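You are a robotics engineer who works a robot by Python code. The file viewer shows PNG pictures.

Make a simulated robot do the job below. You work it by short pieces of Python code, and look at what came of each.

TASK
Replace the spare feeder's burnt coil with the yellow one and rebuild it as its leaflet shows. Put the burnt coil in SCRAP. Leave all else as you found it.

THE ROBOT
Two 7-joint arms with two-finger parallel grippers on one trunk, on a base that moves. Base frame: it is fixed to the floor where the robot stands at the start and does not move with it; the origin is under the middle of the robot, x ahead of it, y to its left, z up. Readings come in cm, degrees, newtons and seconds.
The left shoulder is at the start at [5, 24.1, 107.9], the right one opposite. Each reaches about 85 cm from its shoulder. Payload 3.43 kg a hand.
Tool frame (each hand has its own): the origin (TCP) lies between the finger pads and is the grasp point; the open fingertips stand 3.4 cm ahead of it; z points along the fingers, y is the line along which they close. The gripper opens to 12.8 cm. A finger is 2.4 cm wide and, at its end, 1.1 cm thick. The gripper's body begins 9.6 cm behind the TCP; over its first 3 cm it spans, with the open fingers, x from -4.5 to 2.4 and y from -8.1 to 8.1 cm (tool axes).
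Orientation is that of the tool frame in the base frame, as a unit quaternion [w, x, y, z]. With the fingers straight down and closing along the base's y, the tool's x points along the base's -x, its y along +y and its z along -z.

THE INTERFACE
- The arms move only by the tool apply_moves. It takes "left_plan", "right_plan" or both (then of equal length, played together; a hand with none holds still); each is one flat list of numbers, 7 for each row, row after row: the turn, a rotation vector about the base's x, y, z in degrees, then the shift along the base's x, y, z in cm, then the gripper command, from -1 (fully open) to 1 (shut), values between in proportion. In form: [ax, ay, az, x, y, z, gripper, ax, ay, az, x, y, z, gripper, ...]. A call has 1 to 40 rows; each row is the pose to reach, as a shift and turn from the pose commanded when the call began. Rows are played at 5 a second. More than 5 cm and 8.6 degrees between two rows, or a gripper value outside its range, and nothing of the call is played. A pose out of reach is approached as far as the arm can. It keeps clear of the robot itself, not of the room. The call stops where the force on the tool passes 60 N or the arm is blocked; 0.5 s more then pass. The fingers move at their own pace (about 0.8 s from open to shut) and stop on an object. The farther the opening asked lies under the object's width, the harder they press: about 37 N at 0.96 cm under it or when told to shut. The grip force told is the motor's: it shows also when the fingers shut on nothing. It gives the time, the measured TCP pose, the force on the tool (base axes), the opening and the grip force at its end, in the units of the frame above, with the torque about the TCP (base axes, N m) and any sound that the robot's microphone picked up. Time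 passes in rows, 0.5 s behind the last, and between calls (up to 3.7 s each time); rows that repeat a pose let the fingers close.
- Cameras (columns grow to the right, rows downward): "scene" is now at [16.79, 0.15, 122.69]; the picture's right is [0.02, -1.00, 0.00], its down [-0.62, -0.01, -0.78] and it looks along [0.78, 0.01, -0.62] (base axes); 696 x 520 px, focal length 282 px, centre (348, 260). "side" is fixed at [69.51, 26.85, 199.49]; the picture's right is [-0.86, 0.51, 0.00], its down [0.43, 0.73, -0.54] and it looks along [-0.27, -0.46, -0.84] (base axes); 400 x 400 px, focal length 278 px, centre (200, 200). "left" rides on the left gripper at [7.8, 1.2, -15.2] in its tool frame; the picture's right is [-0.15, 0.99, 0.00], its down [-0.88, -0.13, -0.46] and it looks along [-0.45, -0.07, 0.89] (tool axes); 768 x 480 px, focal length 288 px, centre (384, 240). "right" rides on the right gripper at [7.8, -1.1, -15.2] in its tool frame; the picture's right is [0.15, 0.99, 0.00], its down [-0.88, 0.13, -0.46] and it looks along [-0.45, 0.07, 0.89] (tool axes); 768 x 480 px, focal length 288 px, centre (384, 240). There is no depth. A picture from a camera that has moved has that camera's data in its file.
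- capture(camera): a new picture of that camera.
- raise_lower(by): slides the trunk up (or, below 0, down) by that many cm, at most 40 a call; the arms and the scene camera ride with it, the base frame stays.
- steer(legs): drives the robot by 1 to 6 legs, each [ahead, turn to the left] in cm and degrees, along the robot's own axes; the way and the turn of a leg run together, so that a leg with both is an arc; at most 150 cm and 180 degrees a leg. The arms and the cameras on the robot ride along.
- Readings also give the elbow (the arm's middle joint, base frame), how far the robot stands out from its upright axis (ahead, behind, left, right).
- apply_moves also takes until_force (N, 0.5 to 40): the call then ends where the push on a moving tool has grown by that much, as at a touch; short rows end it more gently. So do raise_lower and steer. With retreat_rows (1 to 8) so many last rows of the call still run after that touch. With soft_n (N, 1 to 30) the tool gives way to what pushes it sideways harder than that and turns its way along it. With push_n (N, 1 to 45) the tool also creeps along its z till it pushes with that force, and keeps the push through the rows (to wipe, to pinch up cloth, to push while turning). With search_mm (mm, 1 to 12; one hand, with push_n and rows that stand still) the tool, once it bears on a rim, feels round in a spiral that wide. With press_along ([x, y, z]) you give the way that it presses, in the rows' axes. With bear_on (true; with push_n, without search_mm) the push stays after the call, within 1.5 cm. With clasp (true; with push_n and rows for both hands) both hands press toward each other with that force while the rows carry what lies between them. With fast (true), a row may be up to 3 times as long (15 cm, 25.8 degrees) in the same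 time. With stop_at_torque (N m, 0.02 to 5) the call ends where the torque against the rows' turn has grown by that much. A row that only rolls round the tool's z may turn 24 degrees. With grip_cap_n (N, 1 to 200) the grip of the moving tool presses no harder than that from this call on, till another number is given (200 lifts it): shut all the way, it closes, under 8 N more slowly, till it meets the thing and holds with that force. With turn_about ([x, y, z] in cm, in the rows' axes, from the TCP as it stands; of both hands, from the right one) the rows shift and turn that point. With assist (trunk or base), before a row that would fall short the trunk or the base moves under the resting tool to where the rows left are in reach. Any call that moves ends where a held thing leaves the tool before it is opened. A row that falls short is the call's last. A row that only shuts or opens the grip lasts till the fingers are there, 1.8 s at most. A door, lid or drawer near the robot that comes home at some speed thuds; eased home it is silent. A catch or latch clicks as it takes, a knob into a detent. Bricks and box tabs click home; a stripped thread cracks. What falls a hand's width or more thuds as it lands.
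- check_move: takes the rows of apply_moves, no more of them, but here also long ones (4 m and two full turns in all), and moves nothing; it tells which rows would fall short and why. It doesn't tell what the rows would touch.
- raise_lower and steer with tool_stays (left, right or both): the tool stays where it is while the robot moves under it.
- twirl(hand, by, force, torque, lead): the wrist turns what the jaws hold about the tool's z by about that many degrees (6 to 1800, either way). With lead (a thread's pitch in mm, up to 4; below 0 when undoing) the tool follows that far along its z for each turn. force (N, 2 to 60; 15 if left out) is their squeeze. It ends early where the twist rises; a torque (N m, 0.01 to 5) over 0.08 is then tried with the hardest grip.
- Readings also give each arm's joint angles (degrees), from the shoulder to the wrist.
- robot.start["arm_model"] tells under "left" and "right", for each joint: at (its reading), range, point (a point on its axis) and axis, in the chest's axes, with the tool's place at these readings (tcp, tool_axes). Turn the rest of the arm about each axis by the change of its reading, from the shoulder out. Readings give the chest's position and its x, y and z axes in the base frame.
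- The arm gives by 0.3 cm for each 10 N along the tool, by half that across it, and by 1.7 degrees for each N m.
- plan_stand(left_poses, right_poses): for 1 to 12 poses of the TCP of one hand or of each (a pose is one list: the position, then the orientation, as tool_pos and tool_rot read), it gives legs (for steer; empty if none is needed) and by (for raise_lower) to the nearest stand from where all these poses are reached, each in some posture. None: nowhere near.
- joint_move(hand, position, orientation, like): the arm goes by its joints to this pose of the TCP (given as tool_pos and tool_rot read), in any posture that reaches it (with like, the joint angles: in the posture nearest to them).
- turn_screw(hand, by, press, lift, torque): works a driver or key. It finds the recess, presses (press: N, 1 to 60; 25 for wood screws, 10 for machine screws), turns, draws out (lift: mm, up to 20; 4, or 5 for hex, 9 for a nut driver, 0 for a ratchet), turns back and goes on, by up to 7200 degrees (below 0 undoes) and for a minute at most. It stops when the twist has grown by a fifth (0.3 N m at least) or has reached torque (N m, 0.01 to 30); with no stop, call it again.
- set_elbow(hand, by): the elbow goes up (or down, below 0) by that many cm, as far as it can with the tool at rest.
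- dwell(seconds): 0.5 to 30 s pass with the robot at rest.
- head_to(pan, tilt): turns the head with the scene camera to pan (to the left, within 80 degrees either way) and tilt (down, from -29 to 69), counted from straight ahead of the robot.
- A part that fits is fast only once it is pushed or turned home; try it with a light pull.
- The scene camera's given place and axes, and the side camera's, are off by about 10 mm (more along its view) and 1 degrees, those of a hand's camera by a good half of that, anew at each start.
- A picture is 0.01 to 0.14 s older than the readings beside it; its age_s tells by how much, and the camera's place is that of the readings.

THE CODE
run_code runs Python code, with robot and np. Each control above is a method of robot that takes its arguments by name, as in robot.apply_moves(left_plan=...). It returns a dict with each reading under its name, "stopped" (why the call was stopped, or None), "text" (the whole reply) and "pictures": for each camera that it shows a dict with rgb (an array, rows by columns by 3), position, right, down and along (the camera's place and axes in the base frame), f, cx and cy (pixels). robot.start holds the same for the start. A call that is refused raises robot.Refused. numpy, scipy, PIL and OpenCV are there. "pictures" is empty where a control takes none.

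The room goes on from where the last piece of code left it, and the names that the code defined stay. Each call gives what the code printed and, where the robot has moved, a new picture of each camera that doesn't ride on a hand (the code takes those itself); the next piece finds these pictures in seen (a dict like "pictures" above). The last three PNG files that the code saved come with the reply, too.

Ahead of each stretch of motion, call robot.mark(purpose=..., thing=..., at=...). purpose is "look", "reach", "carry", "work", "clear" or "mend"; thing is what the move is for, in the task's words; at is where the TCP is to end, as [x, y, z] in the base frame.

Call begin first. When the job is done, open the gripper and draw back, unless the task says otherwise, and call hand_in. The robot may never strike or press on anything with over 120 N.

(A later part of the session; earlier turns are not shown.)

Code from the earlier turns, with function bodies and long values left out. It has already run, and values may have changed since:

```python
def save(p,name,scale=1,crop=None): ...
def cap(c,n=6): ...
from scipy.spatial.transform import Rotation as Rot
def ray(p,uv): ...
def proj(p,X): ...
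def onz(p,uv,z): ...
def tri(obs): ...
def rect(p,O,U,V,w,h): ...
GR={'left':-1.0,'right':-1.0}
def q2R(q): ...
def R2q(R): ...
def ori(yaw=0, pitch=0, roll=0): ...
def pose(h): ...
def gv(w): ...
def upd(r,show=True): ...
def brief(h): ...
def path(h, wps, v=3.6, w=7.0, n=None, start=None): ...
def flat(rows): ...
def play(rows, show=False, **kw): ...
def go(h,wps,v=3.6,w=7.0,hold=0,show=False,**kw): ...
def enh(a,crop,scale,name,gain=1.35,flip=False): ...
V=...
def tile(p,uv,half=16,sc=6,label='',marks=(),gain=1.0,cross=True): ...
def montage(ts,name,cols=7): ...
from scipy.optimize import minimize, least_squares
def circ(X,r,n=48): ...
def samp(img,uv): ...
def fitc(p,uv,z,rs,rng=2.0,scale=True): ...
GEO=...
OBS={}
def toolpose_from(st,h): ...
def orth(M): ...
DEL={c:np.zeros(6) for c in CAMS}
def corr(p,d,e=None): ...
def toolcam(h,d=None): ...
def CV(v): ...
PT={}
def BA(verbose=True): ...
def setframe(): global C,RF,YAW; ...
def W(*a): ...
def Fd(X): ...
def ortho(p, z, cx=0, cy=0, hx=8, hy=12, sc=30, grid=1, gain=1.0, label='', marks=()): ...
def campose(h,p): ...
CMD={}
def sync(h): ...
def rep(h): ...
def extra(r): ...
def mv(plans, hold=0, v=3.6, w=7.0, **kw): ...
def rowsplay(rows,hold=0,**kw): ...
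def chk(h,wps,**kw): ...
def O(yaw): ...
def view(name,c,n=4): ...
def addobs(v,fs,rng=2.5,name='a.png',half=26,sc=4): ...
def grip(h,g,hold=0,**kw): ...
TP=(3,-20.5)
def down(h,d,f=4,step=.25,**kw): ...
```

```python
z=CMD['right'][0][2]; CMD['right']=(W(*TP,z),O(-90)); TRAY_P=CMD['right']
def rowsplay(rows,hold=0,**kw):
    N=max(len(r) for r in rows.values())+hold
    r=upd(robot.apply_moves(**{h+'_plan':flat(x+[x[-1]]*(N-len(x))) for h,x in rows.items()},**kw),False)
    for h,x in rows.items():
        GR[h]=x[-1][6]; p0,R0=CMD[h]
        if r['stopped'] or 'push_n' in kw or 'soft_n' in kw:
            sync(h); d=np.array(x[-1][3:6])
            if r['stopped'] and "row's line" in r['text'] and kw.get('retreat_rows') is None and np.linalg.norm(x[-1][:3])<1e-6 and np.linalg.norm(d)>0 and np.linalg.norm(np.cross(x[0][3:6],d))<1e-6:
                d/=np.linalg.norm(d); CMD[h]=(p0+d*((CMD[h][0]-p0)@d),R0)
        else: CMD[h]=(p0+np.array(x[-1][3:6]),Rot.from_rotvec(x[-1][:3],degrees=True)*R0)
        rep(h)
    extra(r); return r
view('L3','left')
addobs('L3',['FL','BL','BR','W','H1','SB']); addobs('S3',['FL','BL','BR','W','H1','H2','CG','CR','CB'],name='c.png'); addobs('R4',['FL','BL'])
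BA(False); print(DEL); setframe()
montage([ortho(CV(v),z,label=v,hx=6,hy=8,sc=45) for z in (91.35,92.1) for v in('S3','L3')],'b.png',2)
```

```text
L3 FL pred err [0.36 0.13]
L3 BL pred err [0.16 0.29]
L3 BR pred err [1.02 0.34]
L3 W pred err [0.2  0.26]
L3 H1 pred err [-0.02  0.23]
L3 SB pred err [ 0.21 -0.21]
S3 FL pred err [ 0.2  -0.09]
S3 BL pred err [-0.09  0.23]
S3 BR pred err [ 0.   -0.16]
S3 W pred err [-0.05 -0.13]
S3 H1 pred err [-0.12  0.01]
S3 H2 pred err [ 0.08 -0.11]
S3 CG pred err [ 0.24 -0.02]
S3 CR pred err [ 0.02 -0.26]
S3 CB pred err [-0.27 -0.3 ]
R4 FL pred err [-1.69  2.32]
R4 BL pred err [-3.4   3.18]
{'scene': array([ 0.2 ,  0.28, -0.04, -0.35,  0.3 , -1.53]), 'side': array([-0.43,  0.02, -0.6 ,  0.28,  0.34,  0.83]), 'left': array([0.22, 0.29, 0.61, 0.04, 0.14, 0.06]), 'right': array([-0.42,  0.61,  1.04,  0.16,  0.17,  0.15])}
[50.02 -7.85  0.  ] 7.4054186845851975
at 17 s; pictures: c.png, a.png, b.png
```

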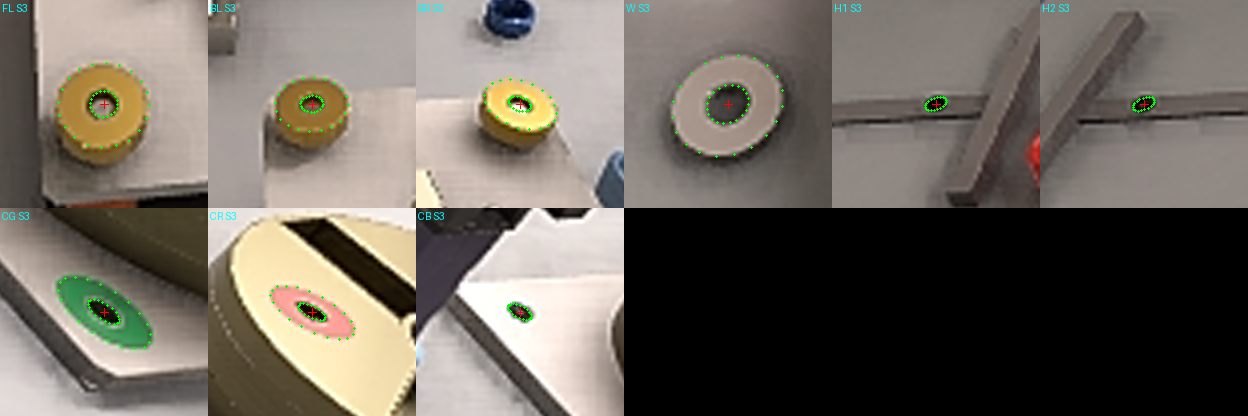

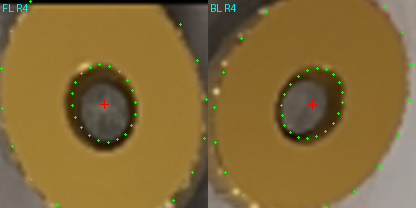

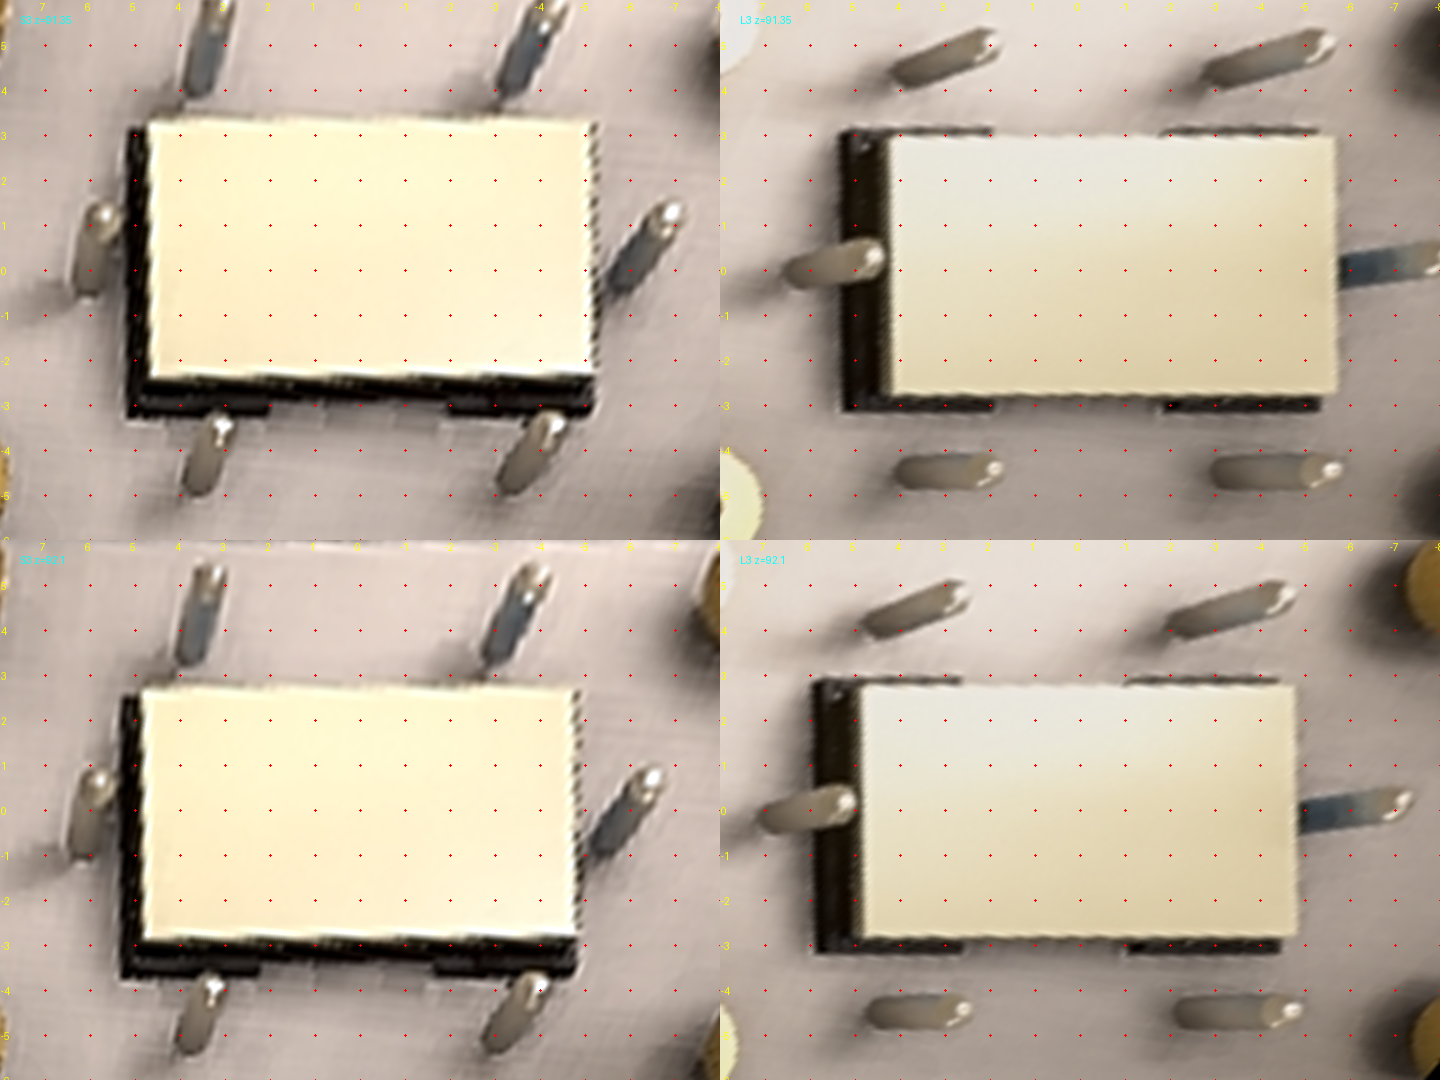

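```python
Rr=CMD['right'][1]
robot.mark(purpose='clear',thing="spare feeder's tray",at=list(W(*TP,95)))
grip('right',gv(9.4),hold=1)
robot.mark(purpose='reach',thing="spare feeder's pad",at=list(W(0,0,94.9)))
p0=CMD['right'][0]
mv({'right':[(p0+[0,0,4],None,None),(W(2.5,-17.5,97.5),None,gv(8.5)),(W(1,-8,99),None,gv(7)),(W(0,0,98.3),O(-90),None)]})
view('R5','right'); save(V['R5'][0],'r.png',2)
addobs('R5',['FL','FR','BL','BR'],rng=3)
```

```text
right feeder-frame [  3.11 -20.35  88.64] cmd [  3.06 -20.47  88.61] yaw,roll,pitch [-89.7   -0.06  -0.25] F [0.2, 0.3, 0.0] T [-0.02, -0.01, -0.03] open 9.38 grip 0.0 j [115.7, 52.3, -116.4, 102.1, -75.7, 81.6, -52.6]
right feeder-frame [ 0.06  0.11 98.24] cmd [ 0.   0.  98.3] yaw,roll,pitch [-89.86  -0.24  -0.1 ] F [0.9, 0.0, 0.1] T [0.04, 0.01, 0.0] open 6.97 grip 0.0 j [123.9, 25.3, -104.9, 102.3, -59.9, 84.8, -26.0]
R5 FL pred err [0.04 0.5 ]
R5 FR pred err [ 0.51 -1.2 ]
R5 BL pred err [-0.89  0.1 ]
R5 BR pred err [-1.29 -0.91]
at 21 s; pictures: scene, side, r.png, a.png
```

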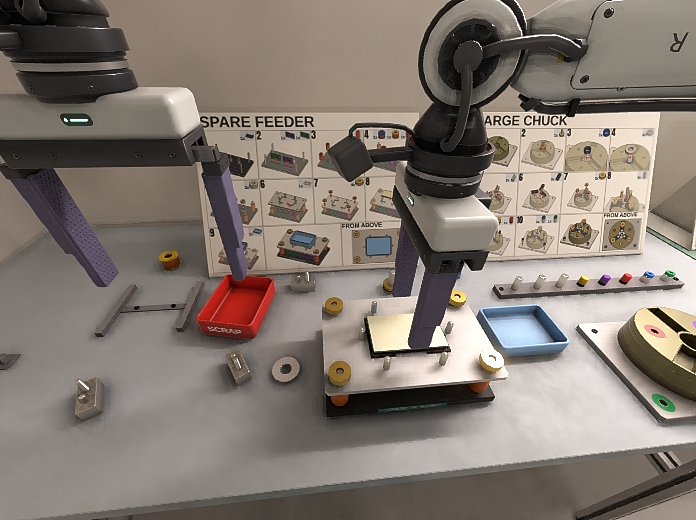

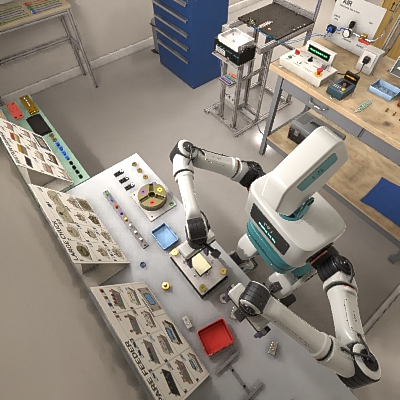

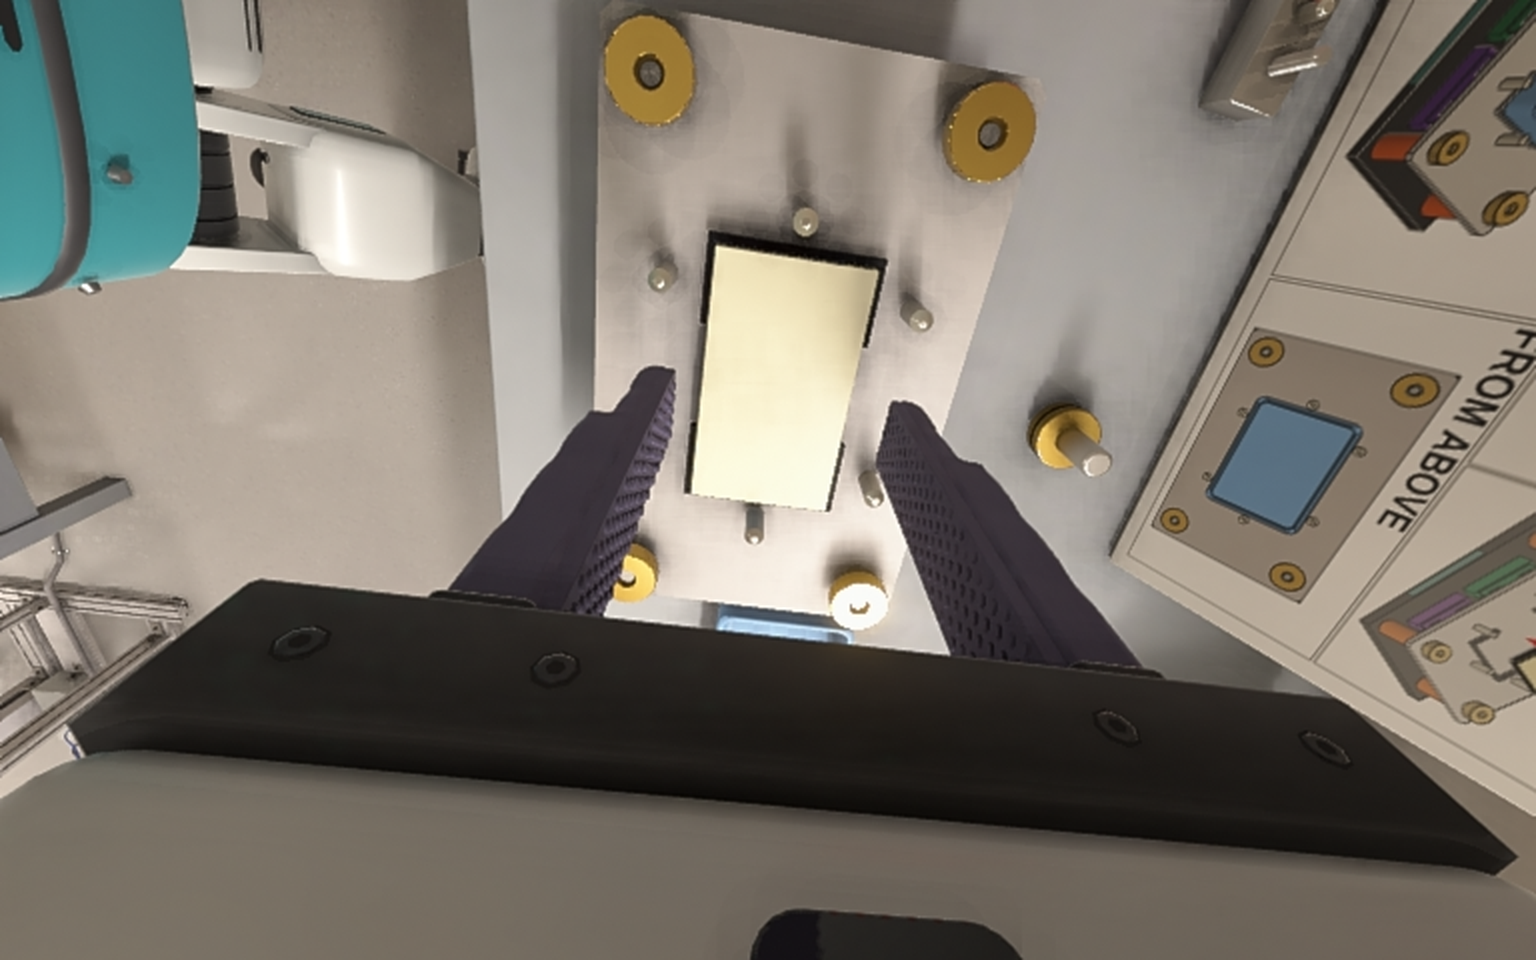

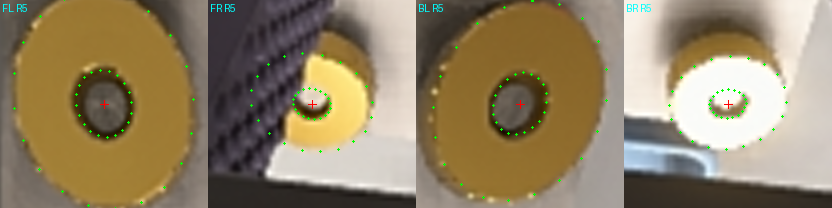

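```python
for v in ('R3','R4','R5'):
    for f in ('FL','BL'):
        p=CV(v);uv=OBS[(f,v)]
        a=fitc(p,uv,92.5,[1.3],rng=1);b=fitc(p,uv,92.5,[.42],rng=1); print(v,f,a[:2]-uv,a[2]*1.3,b[:2]-uv,b[2]*.42)
for k in('FL','FR','BL','BR'): GEO[k]=(92.5,[1.3,.43])
addobs('R3',['FL','FR','BL','BR'],rng=2);addobs('R4',['FL','BL'],rng=3);addobs('R5',['FL','FR','BL','BR'],rng=2)
BA();setframe()
pins=[(4.45,3.5),(4.45,-3.5),(-4.45,3.5),(-4.45,-3.5),(0,5.95),(0,-5.95)]
ts=[]
for v in ('R5','L3','S3'):
    p=CV(v)
    for q in pins:
        ts.append(tile(p,proj(p,W(*q,92.2)),half=19,sc=6,label=f'{v}{q}',cross=False,marks=[proj(p,circ(W(*q,91.35),.4,12)),proj(p,circ(W(*q,92.7),.4,12)),proj(p,circ(W(*q,93.1),.2,8))]))
montage(ts,'b.png',6)
ortho(CV('R5'),92.1,hx=6,hy=8,sc=60).save('c.png')
```

```text
R3 FL [-0.19  0.01] 1.3149958682080605 [-0.27 -0.34] 0.445578927462686
R3 BL [-0.63 -0.06] 1.2970118575107221 [-0.59  0.12] 0.44054123216317465
R4 FL [-0.37  1.56] 1.322340909787356 [-0.7   1.27] 0.44721977720402045
R4 BL [-0.47  0.1 ] 1.3018380799826588 [-0.62  0.51] 0.4482836507549934
R5 FL [-0.11  0.13] 1.3086176360265986 [-0.15  0.01] 0.4372365877928244
R5 BL [-0.73  0.2 ] 1.3014362907534467 [-0.52  0.51] 0.4423664956586328
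R3 FL pred err [-0.24  0.09]
R3 FR pred err [ 0.02 -0.27]
R3 BL pred err [-0.57 -0.17]
R3 BR pred err [-0.04 -0.03]
R4 FL pred err [-0.54  0.97]
R4 BL pred err [-0.75  0.6 ]
R5 FL pred err [-0.1   0.48]
R5 FR pred err [ 0.29 -1.35]
R5 BL pred err [-1.62  0.42]
R5 BR pred err [-1.19 -1.02]
cost 28.00966151580464 282
scene [ 0.16  0.29 -0.04 -0.35  0.35 -1.5 ] [0.1  0.13 0.08 0.2  0.13 0.14]
side [-0.36  0.06 -0.63  0.3   0.31  0.86] [0.73 0.63 0.29 0.31 0.34 0.23]
left [0.22 0.27 0.62 0.01 0.15 0.09] [0.06 0.07 0.07 0.19 0.15 0.11]
right [-0.4   0.62  1.    0.17  0.12  0.18] [0.07 0.06 0.07 0.15 0.16 0.11]
BL [54.    1.95 92.38] [0.05 0.04 0.09]
BR [ 56.35 -16.3   92.45] [0.05 0.06 0.1 ]
CB [ 55.86 -40.01  86.04] [0.14 0.18 0.21]
CG [ 44.66 -41.75  85.89] [0.09 0.13 0.19]
CR [ 53.   -44.52  90.07] [0.11 0.15 0.19]
FL [43.65  0.6  92.48] [0.04 0.04 0.08]
FR [ 46.04 -17.65  92.5 ] [0.05 0.05 0.09]
H1 [59.02 30.42 84.81] [0.11 0.09 0.18]
H2 [58.27 36.39 84.8 ] [0.14 0.12 0.21]
SB [ 65.05 -28.62  85.96] [0.09 0.1  0.15]
W [47.74  8.43 85.29] [0.06 0.05 0.11]
left [-0.43 -0.08  0.36  0.98  0.04 -0.87  0.28  0.6 ]
right [ 0.63 -0.55  0.53  0.92 -0.76 -0.53 -1.17  1.06]
{'D': [0.0, -0.0, 0.0, -0.0, 0.0, -0.01], 'L0': [-0.02, 0.02, 0.01, -0.0, 0.02, 0.02], 'L1': [0.06, -0.01, -0.08, 0.02, -0.01, -0.05], 'L2': [-0.03, -0.02, 0.0, 0.0, 0.01, -0.0], 'L3': [-0.03, -0.0, 0.01, -0.02, 0.01, -0.0], 'R0': [-0.0, -0.0, -0.0, -0.0, 0.0, -0.0], 'R2': [-0.04, -0.04, -0.03, -0.0, 0.05, -0.03], 'R3': [0.01, -0.03, 0.0, -0.01, 0.0, -0.01], 'R4': [0.04, 0.1, -0.0, 0.04, -0.02, 0.01], 'R5': [0.02, 0.01, 0.11, -0.03, -0.01, 0.06], 'S0': [-0.01, 0.01, 0.02, -0.01, -0.01, 0.02], 'S2': [0.01, -0.0, -0.01, -0.0, 0.01, -0.01], 'S3': [0.0, -0.0, -0.01, 0.01, 0.0, -0.01]}
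[50.01 -7.85  0.  ] 7.407769265764377
at 21 s; pictures: a.png, b.png, c.png
```

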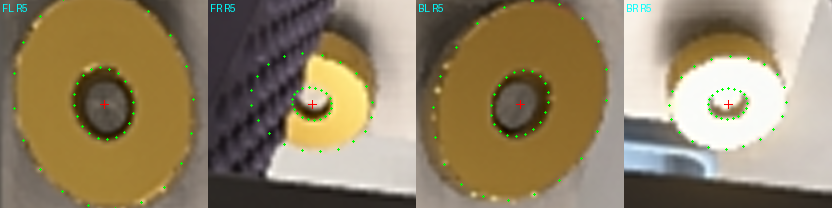

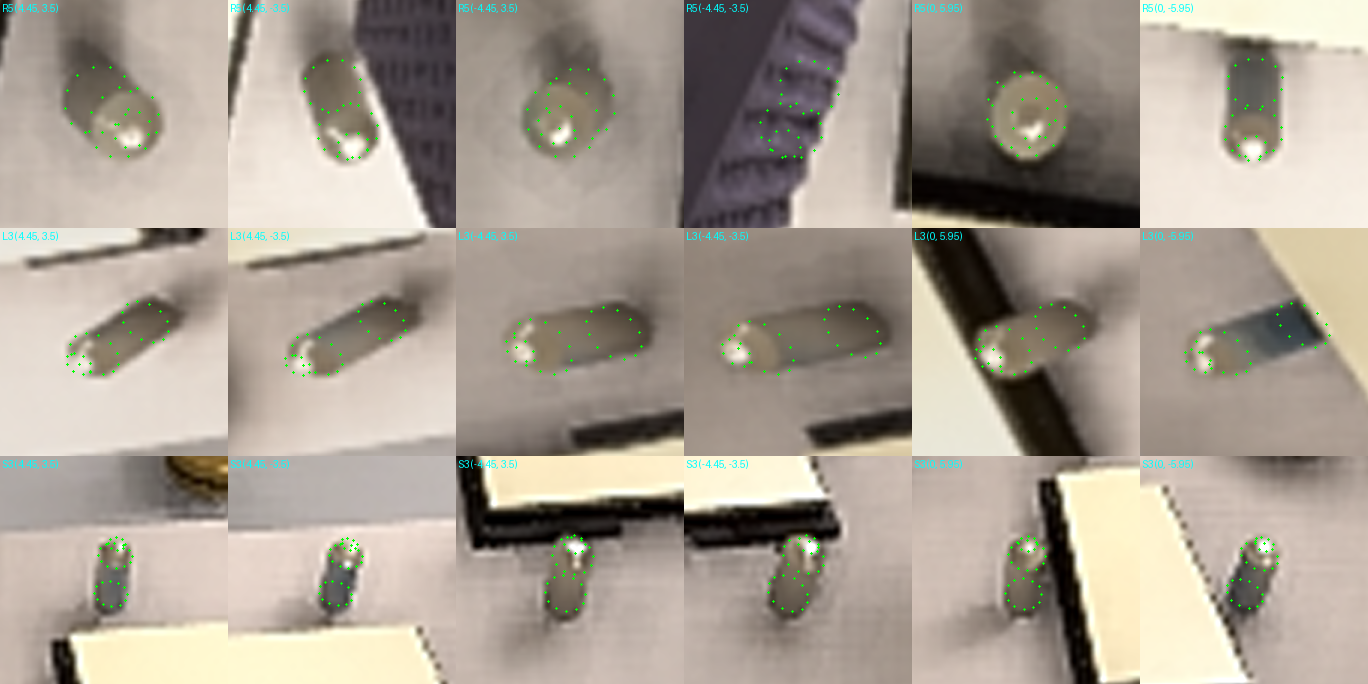

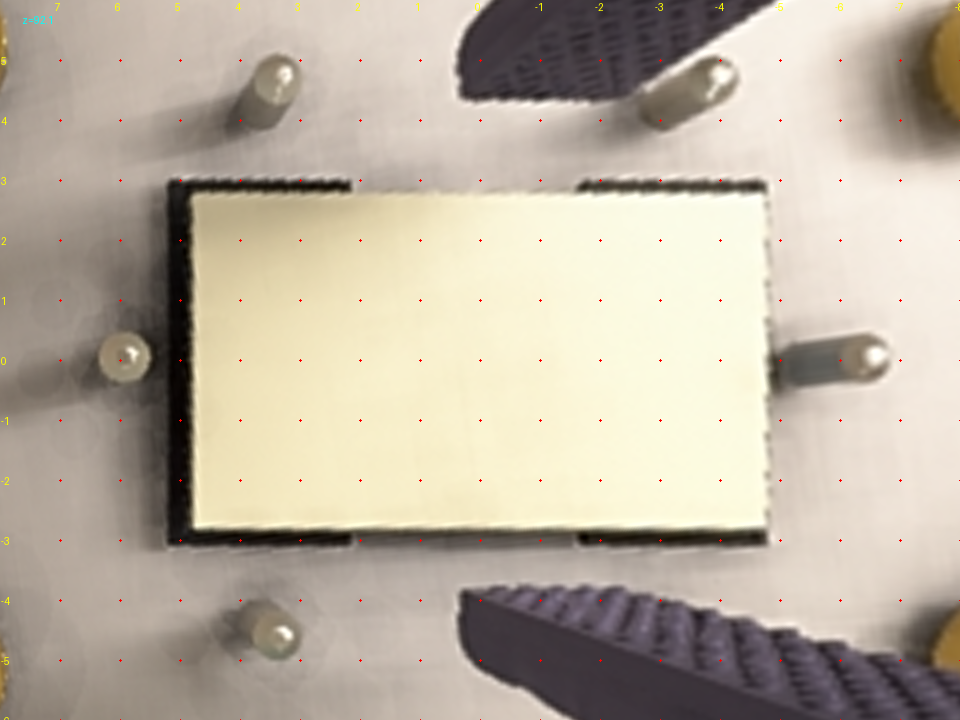

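```python
robot.mark(purpose='reach',thing="spare feeder's pad",at=list(W(0,0,94.8)))
d=W(0,0,94.8)-CMD['right'][0]
r=rowsplay({'right':[[0,0,0,*(d*(i+1)/7),GR['right']] for i in range(7)]},until_force=4)
if not r['stopped']:
    grip('right',1,hold=1,grip_cap_n=18)
PAD_G=CMD['right']
view('R6','right'); save(V['R6'][0],'r.png',2)
```

```text
right feeder-frame [-0.16  0.07 94.79] cmd [ 0.   0.  94.8] yaw,roll,pitch [-89.87  -0.24  -0.1 ] F [-1.0, -0.2, 0.6] T [-0.02, 0.0, -0.02] open 6.97 grip 0.0 j [121.5, 25.5, -107.9, 105.4, -63.1, 80.2, -24.6]
right feeder-frame [-0.14  0.07 94.78] cmd [ 0.   0.  94.8] yaw,roll,pitch [-89.87  -0.24  -0.1 ] F [-0.9, -0.1, 0.4] T [0.02, -0.02, 0.01] open 5.57 grip 18.1 j [121.5, 25.5, -107.8, 105.4, -63.1, 80.2, -24.6]
at 24 s; pictures: scene, side, r.png
```

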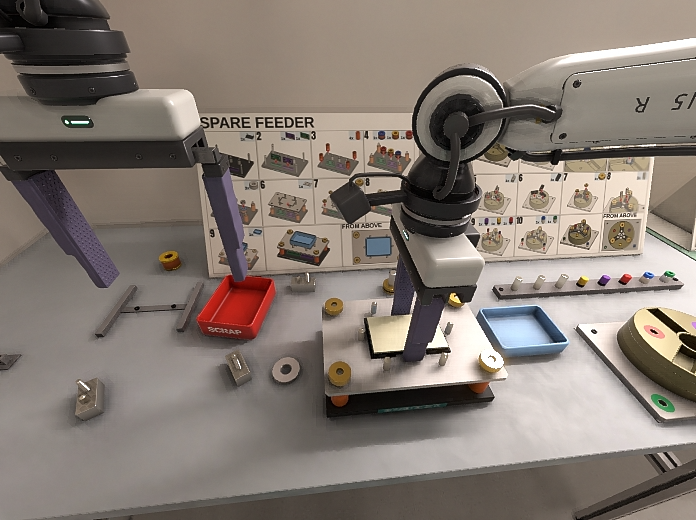

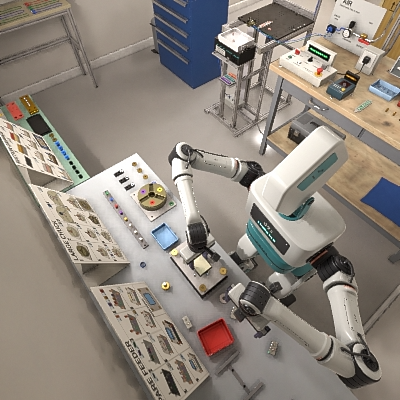

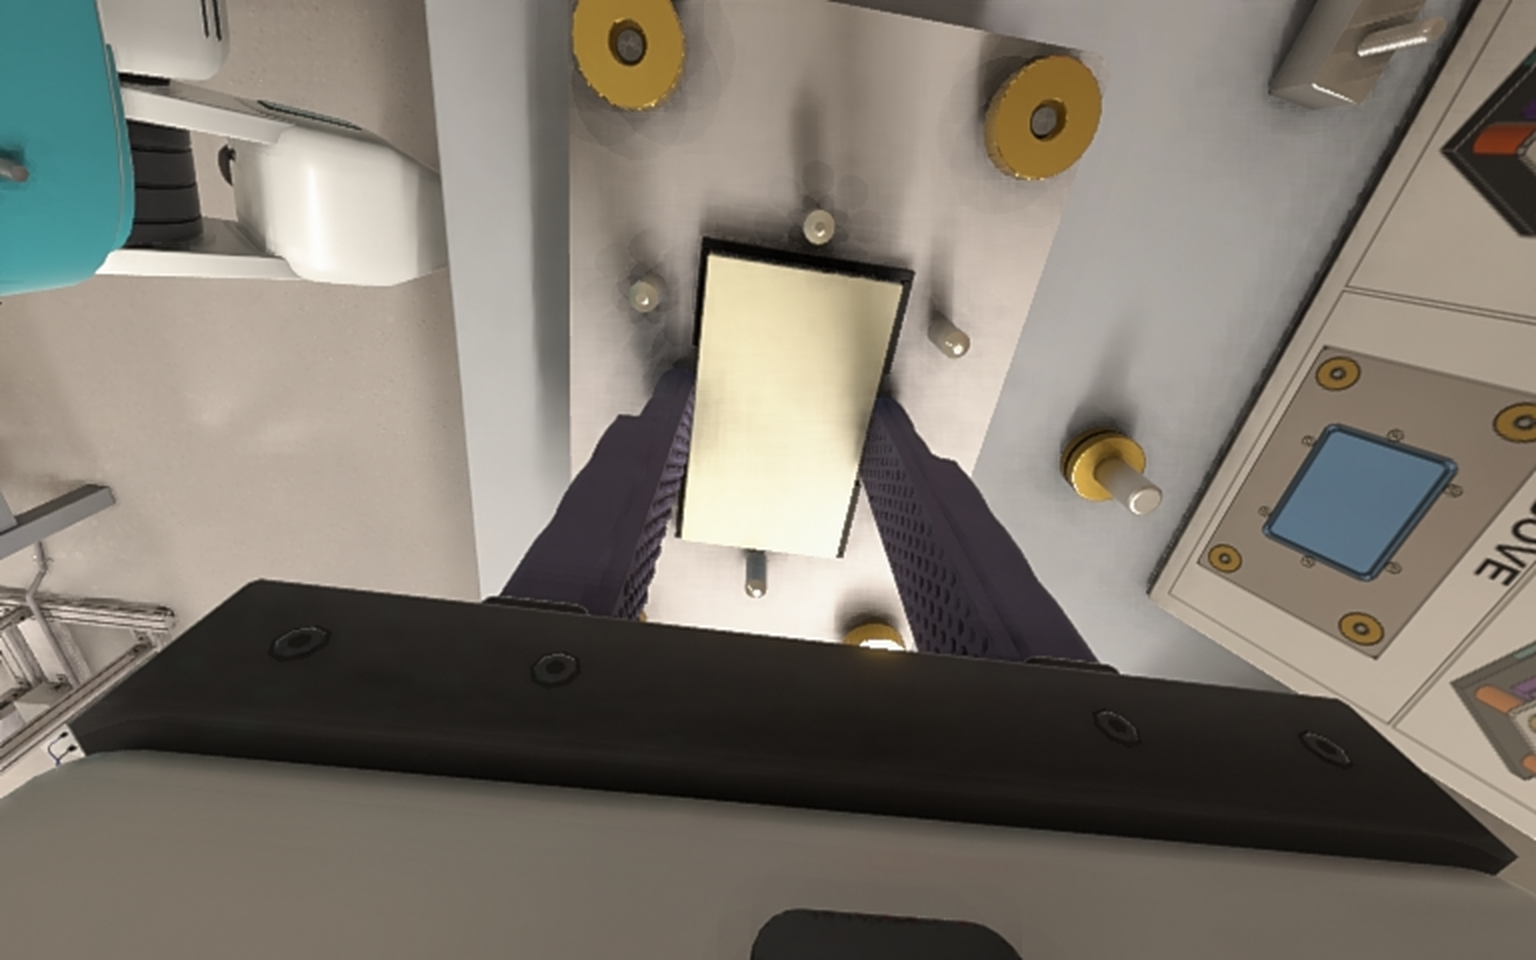

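```python
PP=(-7.5,-24)
robot.mark(purpose='carry',thing="spare feeder's pad",at=list(W(*PP,88.3)))
mv({'right':[(W(0,0,97.5),None,None),(W(-1,-4,98.6),None,None),(W(-6,-18,98),None,None),(W(*PP,93.5),None,None),(W(*PP,89.0),None,None)]})
down('right',1.4,f=4,step=.2)
PAD_P=CMD['right']
view('R7','right'); save(V['R7'][0],'r.png',1.5)
```

```text
right feeder-frame [ -7.6  -24.08  89.  ] cmd [ -7.5 -24.   89. ] yaw,roll,pitch [-89.87  -0.24  -0.1 ] F [-0.6, 0.3, -0.3] T [-0.03, -0.05, 0.0] open 5.57 grip 18.7 j [121.1, 74.2, -115.6, 123.6, -80.6, 89.4, -50.1]
right feeder-frame [ -7.56 -23.98  88.46] cmd [ -7.5  -24.    88.41] yaw,roll,pitch [-89.87  -0.24  -0.1 ] F [-1.0, 0.1, -0.1] T [-0.03, 0.02, -0.02] open 5.57 grip 18.5 j [120.3, 74.1, -115.8, 123.6, -81.3, 88.6, -50.0]
  > stopped in row 4 (right hand): the force on the tool changed by as much as was asked; the commanded pose now lies on the row's line, as far along as the tool got
at 28 s; pictures: scene, side, r.png
```

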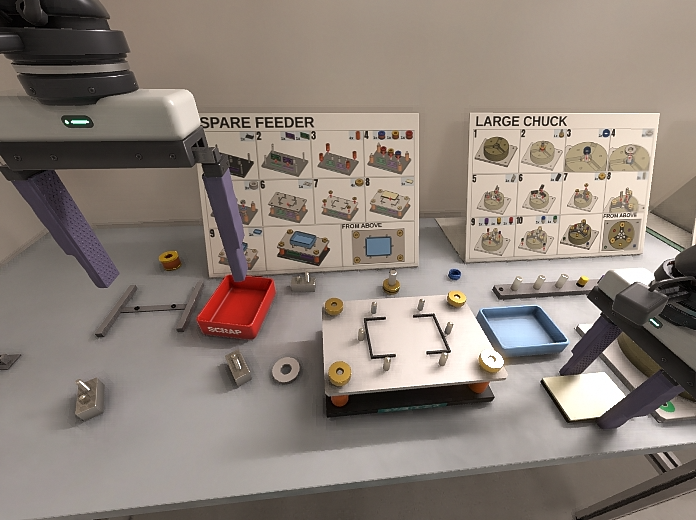

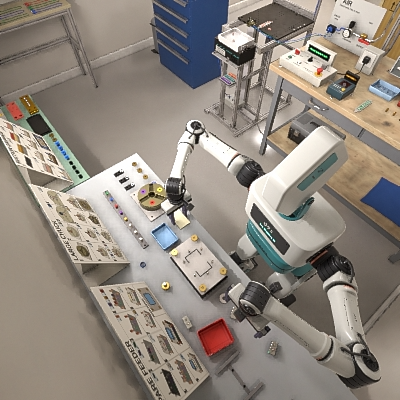

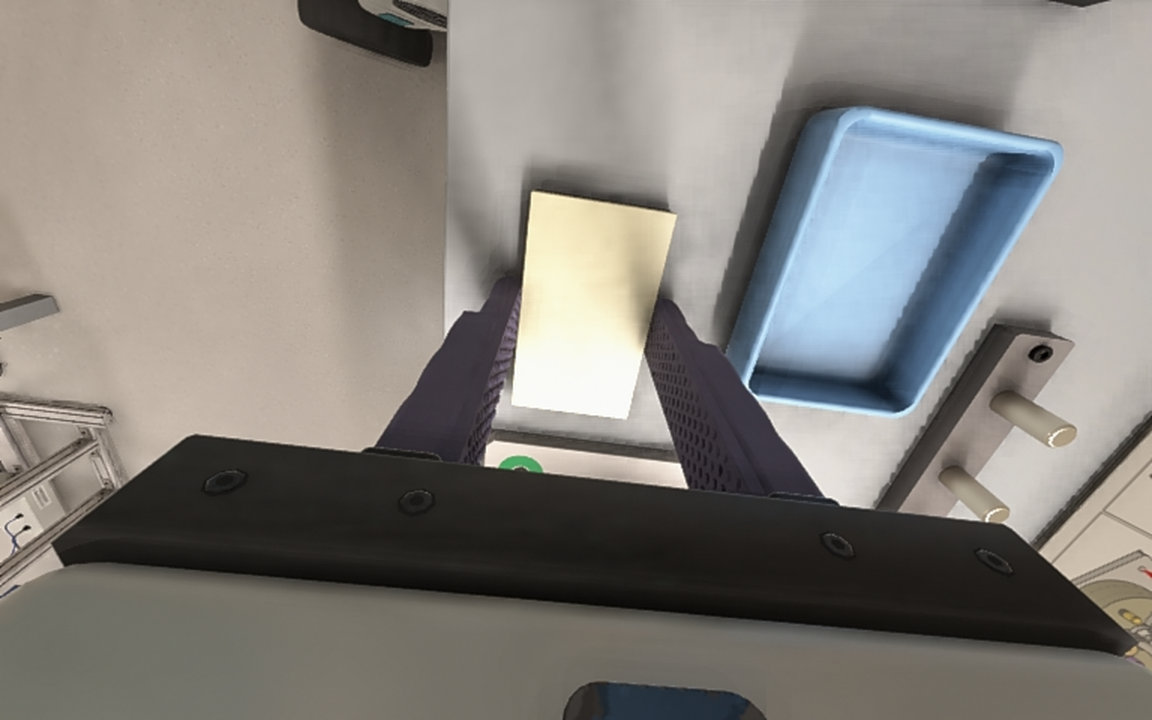

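```python
NUT={'FL':(-5.2,9.2),'FR':(-5.2,-9.2),'BL':(5.2,9.2),'BR':(5.2,-9.2)}
ZN=92.45; ZG=94.85
robot.mark(purpose='clear',thing="spare feeder's pad",at=list(W(*PP,93)))
grip('right',gv(6.8),hold=1)
robot.mark(purpose='reach',thing="front right thumb nut",at=list(W(*NUT['FR'],ZG)))
p0=CMD['right'][0]
mv({'right':[(p0+[0,0,3],None,None),(W(-6.5,-17,97),None,gv(4.2)),(W(*NUT['FR'],97.6),O(-90),None)]})
def tcv(h,p):
    q=toolcam(h); q['rgb']=p['rgb']; return q
def relcam(h,p):
    # the calibrated hand camera, placed on the commanded pose
    t=toolcam(h); P0,R0=CMD[h]; q=dict(p)
    q.update(position=P0+R0.apply(t['position']),right=R0.apply(t['right']),down=R0.apply(t['down']),along=R0.apply(t['along'])); return q
def findc(h,X,rs,rng=5,name='a.png',n=3,scale=False,half=45):
    p=relcam(h,cap(h,n)); uv=proj(p,X); x=fitc(p,uv,X[2],rs,rng=rng,scale=scale); Y=onz(p,x[:2],X[2])
    tile(p,x[:2],half=half,sc=6,marks=[proj(p,circ(Y,r*x[2],24)) for r in rs]).save(name)
    print('found',Fd(Y),'off',Fd(Y)-Fd(X),'scale',round(x[2],3)); return Y,p
Y,p=findc('right',W(*NUT['FR'],ZN),[1.305,.44]); save(p,'r.png',1.5)
```

```text
right feeder-frame [ -7.56 -23.98  88.46] cmd [ -7.5  -24.    88.41] yaw,roll,pitch [-89.87  -0.24  -0.1 ] F [-0.8, -0.2, 0.1] T [0.03, -0.01, -0.04] open 6.76 grip 0.1 j [120.3, 74.1, -115.8, 123.6, -81.3, 88.6, -50.0]
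right feeder-frame [-5.26 -8.89 97.64] cmd [-5.2 -9.2 97.6] yaw,roll,pitch [-89.87   0.16   0.01] F [0.2, 0.8, 0.6] T [0.0, -0.02, -0.01] open 4.26 grip 0.0 j [126.1, 45.5, -105.4, 118.9, -63.0, 88.0, -28.0]
found [-5.13 -9.44 92.45] off [ 0.07 -0.24  0.  ] scale 1.0
at 31 s; pictures: scene, side, a.png, r.png
```

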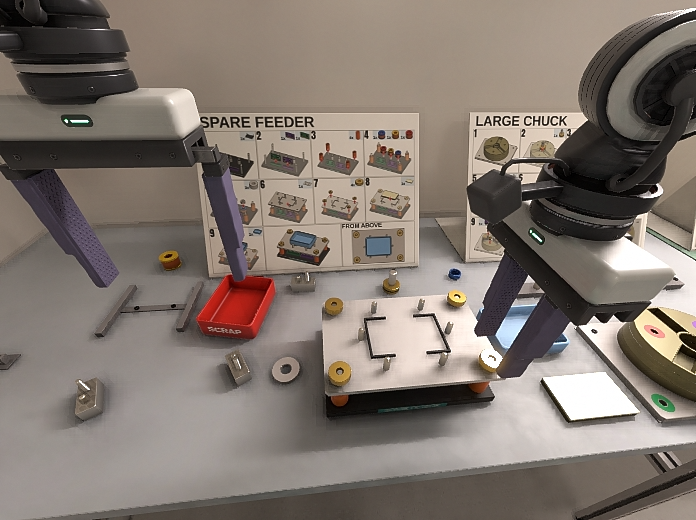

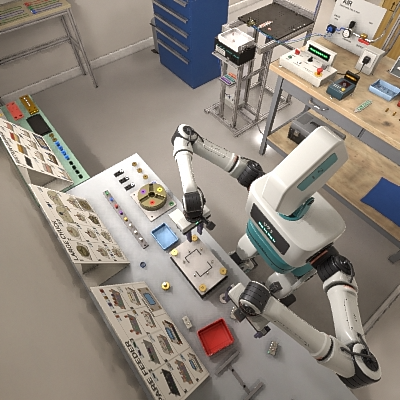

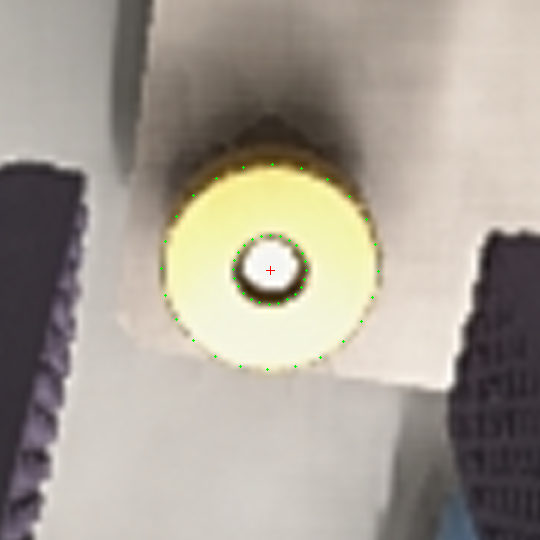

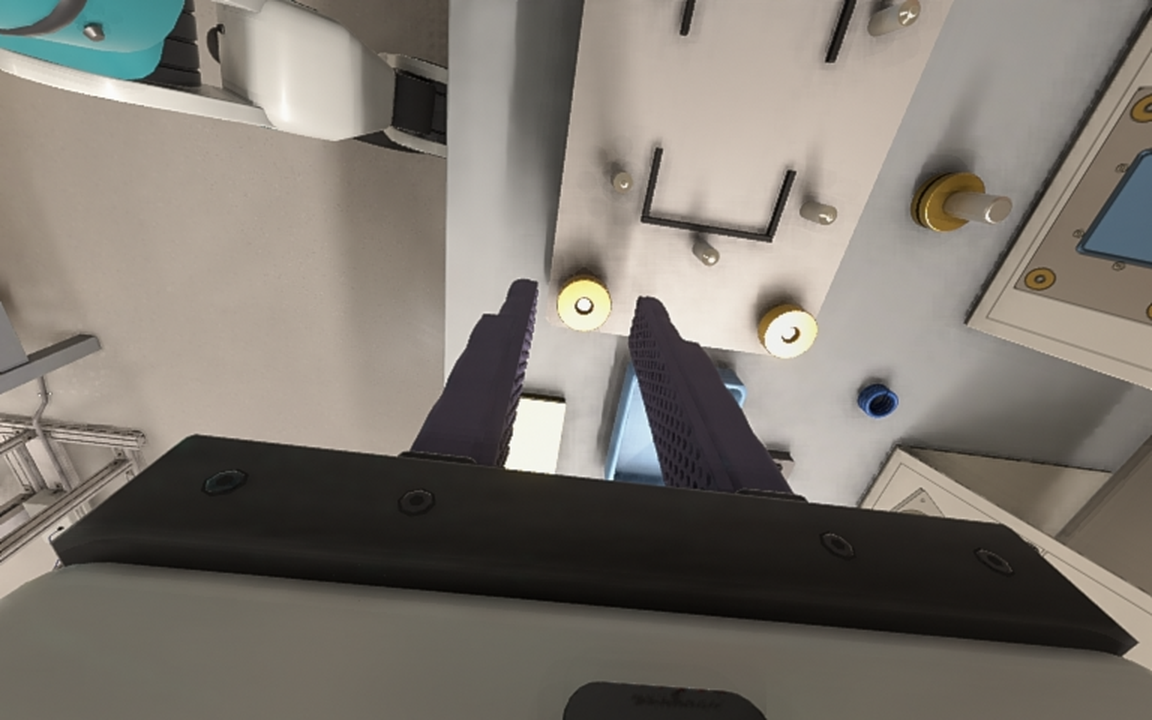

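```python
r=robot.capture(camera='right'); print(r.keys()); print(Fd(campose('right',r['pictures']['right'])[0]))
Y,p=findc('right',W(*NUT['FR'],ZN),[1.305,.44])
```

```text
dict_keys(['stopped', 'text', 'taken', 'pictures'])
[-5.3  -9.02 97.57]
found [-5.13 -9.44 92.45] off [ 0.07 -0.24  0.  ] scale 1.0
at 31 s; pictures: a.png
```

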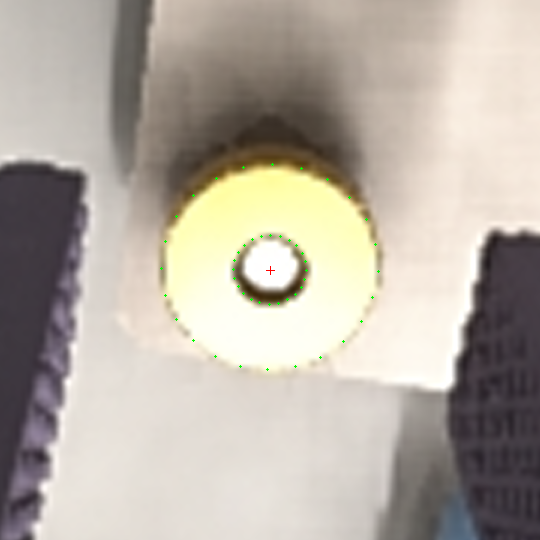

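```python
mv({'right':[(W(*NUT['FR'],ZG),None,gv(3.7))]},v=1.5,hold=1)
Y,p=findc('right',W(*NUT['FR'],ZN),[1.305,.44]); print(Fd(campose('right',p if 0 else cap('right',1))[0]))
```

```text
right feeder-frame [-5.38 -9.11 94.89] cmd [-5.2  -9.2  94.85] yaw,roll,pitch [-89.87   0.16   0.01] F [0.0, -0.6, 0.7] T [-0.03, 0.01, 0.03] open 3.65 grip 0.0 j [123.3, 46.3, -106.9, 121.1, -66.6, 85.4, -27.1]
found [-5.06 -9.21 92.45] off [ 0.14 -0.01  0.  ] scale 1.0
[-5.3  -9.23 94.77]
at 33 s; pictures: scene, side, a.png
```

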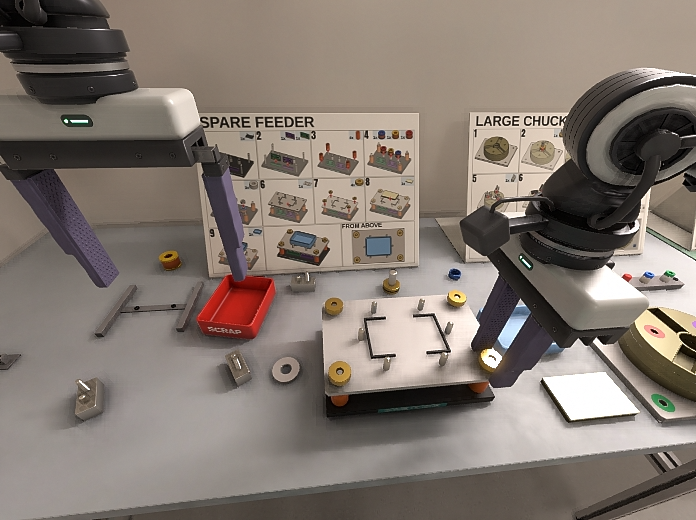

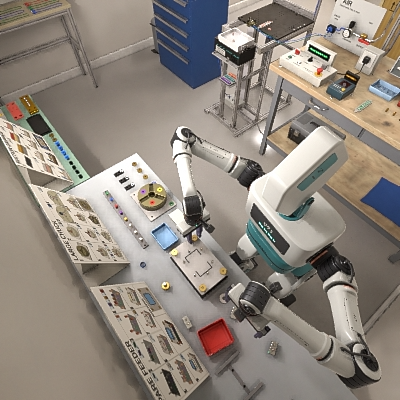

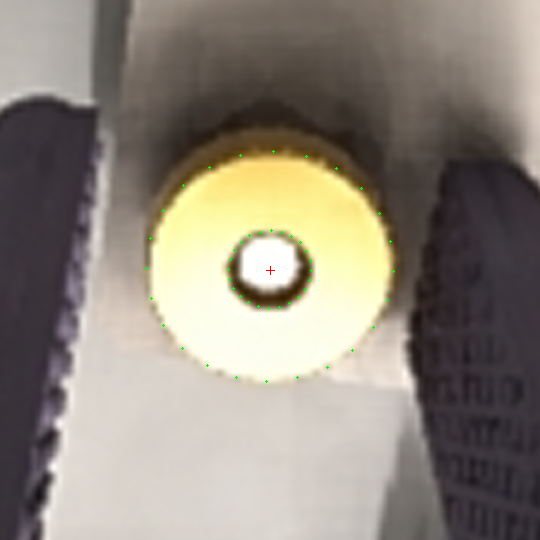

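```python
robot.mark(purpose='work',thing="front right thumb nut",at=list(W(*NUT['FR'],ZG)))
CMD['right']=(CMD['right'][0]-RF.apply([.13,0,0]),CMD['right'][1])
d=W(*NUT['FR'],ZG)-CMD['right'][0]
rowsplay({'right':[[0,0,0,*d,gv(3.2)]]},grip_cap_n=200)
r=upd(robot.twirl(hand='right',by=-720,force=15,torque=0.8,lead=-1.25))
sync('right');rep('right')
view('t','right'); save(V['t'][0],'r.png',4,(284,120,504,300))
```

```text
right feeder-frame [-5.17 -9.15 95.03] cmd [-5.2  -9.2  94.85] yaw,roll,pitch [-89.87   0.16   0.01] F [-0.2, 0.0, -0.2] T [-0.04, 0.0, 0.0] open 3.17 grip 0.1 j [123.2, 46.2, -107.0, 120.6, -66.7, 85.5, -27.4]
clock: 92.3
left_tool_pos: [48.85, 18.96, 104.89]
left_tool_rot: [-0.001, -0.061, 0.998, -0.001]
left_force: [0.0, 0.5, 0.0]
left_mean force: [0.22, -0.15, -0.06]
left_ft_torque: [-0.01, -0.01, 0.0]
left_opening: 12.77
left_grip_force: 0.0
left_joint angles: [120.3, 44.2, -88.7, 104.9, -62.2, 105.4, -108.2]
left_elbow: [35.2, 44.1, 119.86]
right_tool_pos: [45.94, -17.53, 95.17]
right_tool_rot: [0.001, 0.661, 0.75, -0.004]
right_force: [0.0, 0.0, -0.1]
right_mean force: [0.05, 0.2, -0.19]
right_ft_torque: [0.01, -0.02, -0.01]
right_opening: 3.92
right_grip_force: 0.1
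right_joint angles: [93.0, 45.3, -71.2, 120.1, -77.1, 107.2, -20.1]
right_elbow: [37.97, -44.88, 109.68]
trunk travel left (down, up): [-24.8, 15.3]
robot x, y, heading: [9.94, 0.12, -0.0]
stands out: [43.8, 28.0, 50.4, 51.4]
chest position: [9.8, 0.04, 107.74]
chest axes: [[1.0, 0.0, 0.0], [0.0, 1.0, 0.0], [0.0, 0.0, 1.0]]
head pan, tilt: [0.9, 38.3]
fingers rolled: -720.0
strokes: 6
right feeder-frame [-5.28 -9.08 95.17] cmd [-5.21 -9.11 95.07] yaw,roll,pitch [-90.19  -0.27   0.39] F [0.0, 0.0, -0.1] T [0.01, -0.02, -0.01] open 3.92 grip 0.1 j [93.0, 45.3, -71.2, 120.1, -77.1, 107.2, -20.1]
at 92 s; pictures: scene, side, r.png
```

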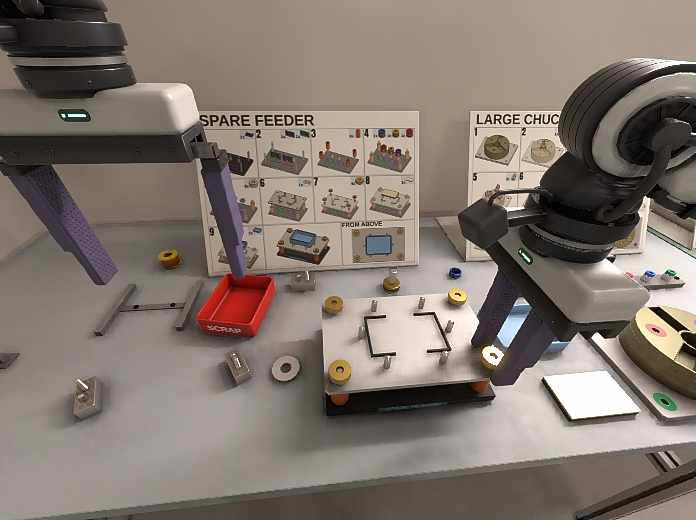

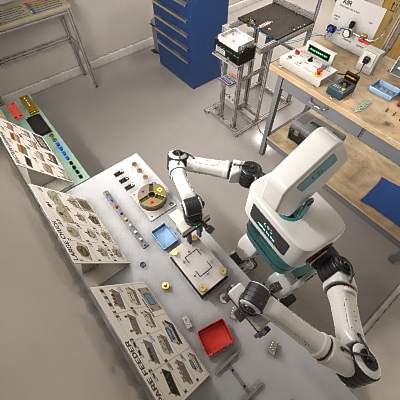

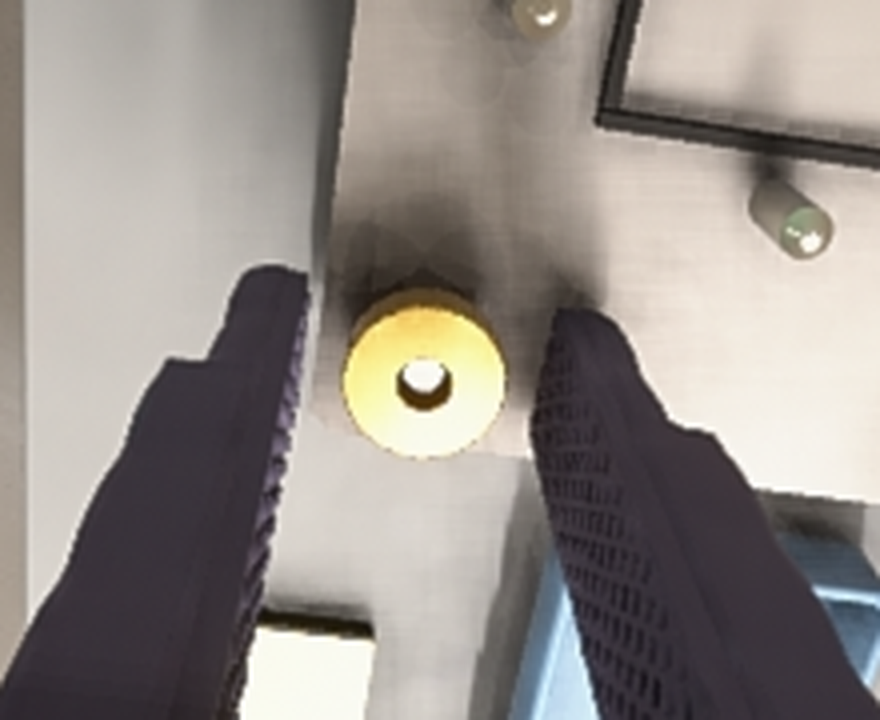

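```python
def lock(c,refs,p=None,rng=3):
    # camera picture with its pose refined on known circle features
    p=p or cap(c,3); q=corr(p,DEL[c]); ob=[]
    for f in refs:
        ob.append((PT[f],fitc(q,proj(q,PT[f]),PT[f][2],GEO[f][1],rng=rng,scale=False)[:2]))
    def res(e): 
        k=corr(p,DEL[c],e); return np.r_[np.concatenate([(proj(k,X)-uv)/.25 for X,uv in ob]),e/np.array([.07]*3+[.12]*3)]
    s=least_squares(res,np.zeros(6),loss='soft_l1'); print('lock',np.round(s.x,2),np.round(s.fun[:-6]*.25,1)); return corr(p,DEL[c],s.x)
def height(p,xy,zs,rs):
    best=None
    for z in zs:
        X=W(*xy,z); x=fitc(p,proj(p,X),z,rs,rng=.5,scale=False); e=np.linalg.norm(x[:2]-proj(p,X))
    return
q=lock('scene',['FL','BL','BR','W','H1','CB'])
def nutz(q,k,z0):
    x=fitc(q,proj(q,W(*NUT[k],z0)),z0,[1.305,.44],rng=3,scale=False)
    zs=np.arange(z0-1,z0+1,.01); e=[np.linalg.norm(proj(q,W(*NUT[k],z))-x[:2]) for z in zs]; i=int(np.argmin(e))
    print(k,'top z',round(zs[i],2),'resid px',round(e[i],2)); return zs[i],x
z,x=nutz(q,'FR',92.7); tile(q,x[:2],half=25,sc=10,marks=[proj(q,circ(W(*NUT['FR'],z),r,24)) for r in (1.305,.44)]).save('a.png')
q=lock('right',['BR'],V['t'][0]); nutz(q,'FR',92.7)
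```

```text
lock [ 0.02 -0.04 -0.05 -0.04 -0.05  0.1 ] [ 0.1  0.1  0.1 -0.1  0.1  0.3 -0.2  0.1  0.1 -0.1 -0.1 -0.8]
FR top z 92.81 resid px 0.16
lock [-0.04 -0.04 -0.02 -0.03  0.04 -0.03] [-0.  0.]
FR top z 92.82 resid px 0.16
at 92 s; pictures: a.png
```

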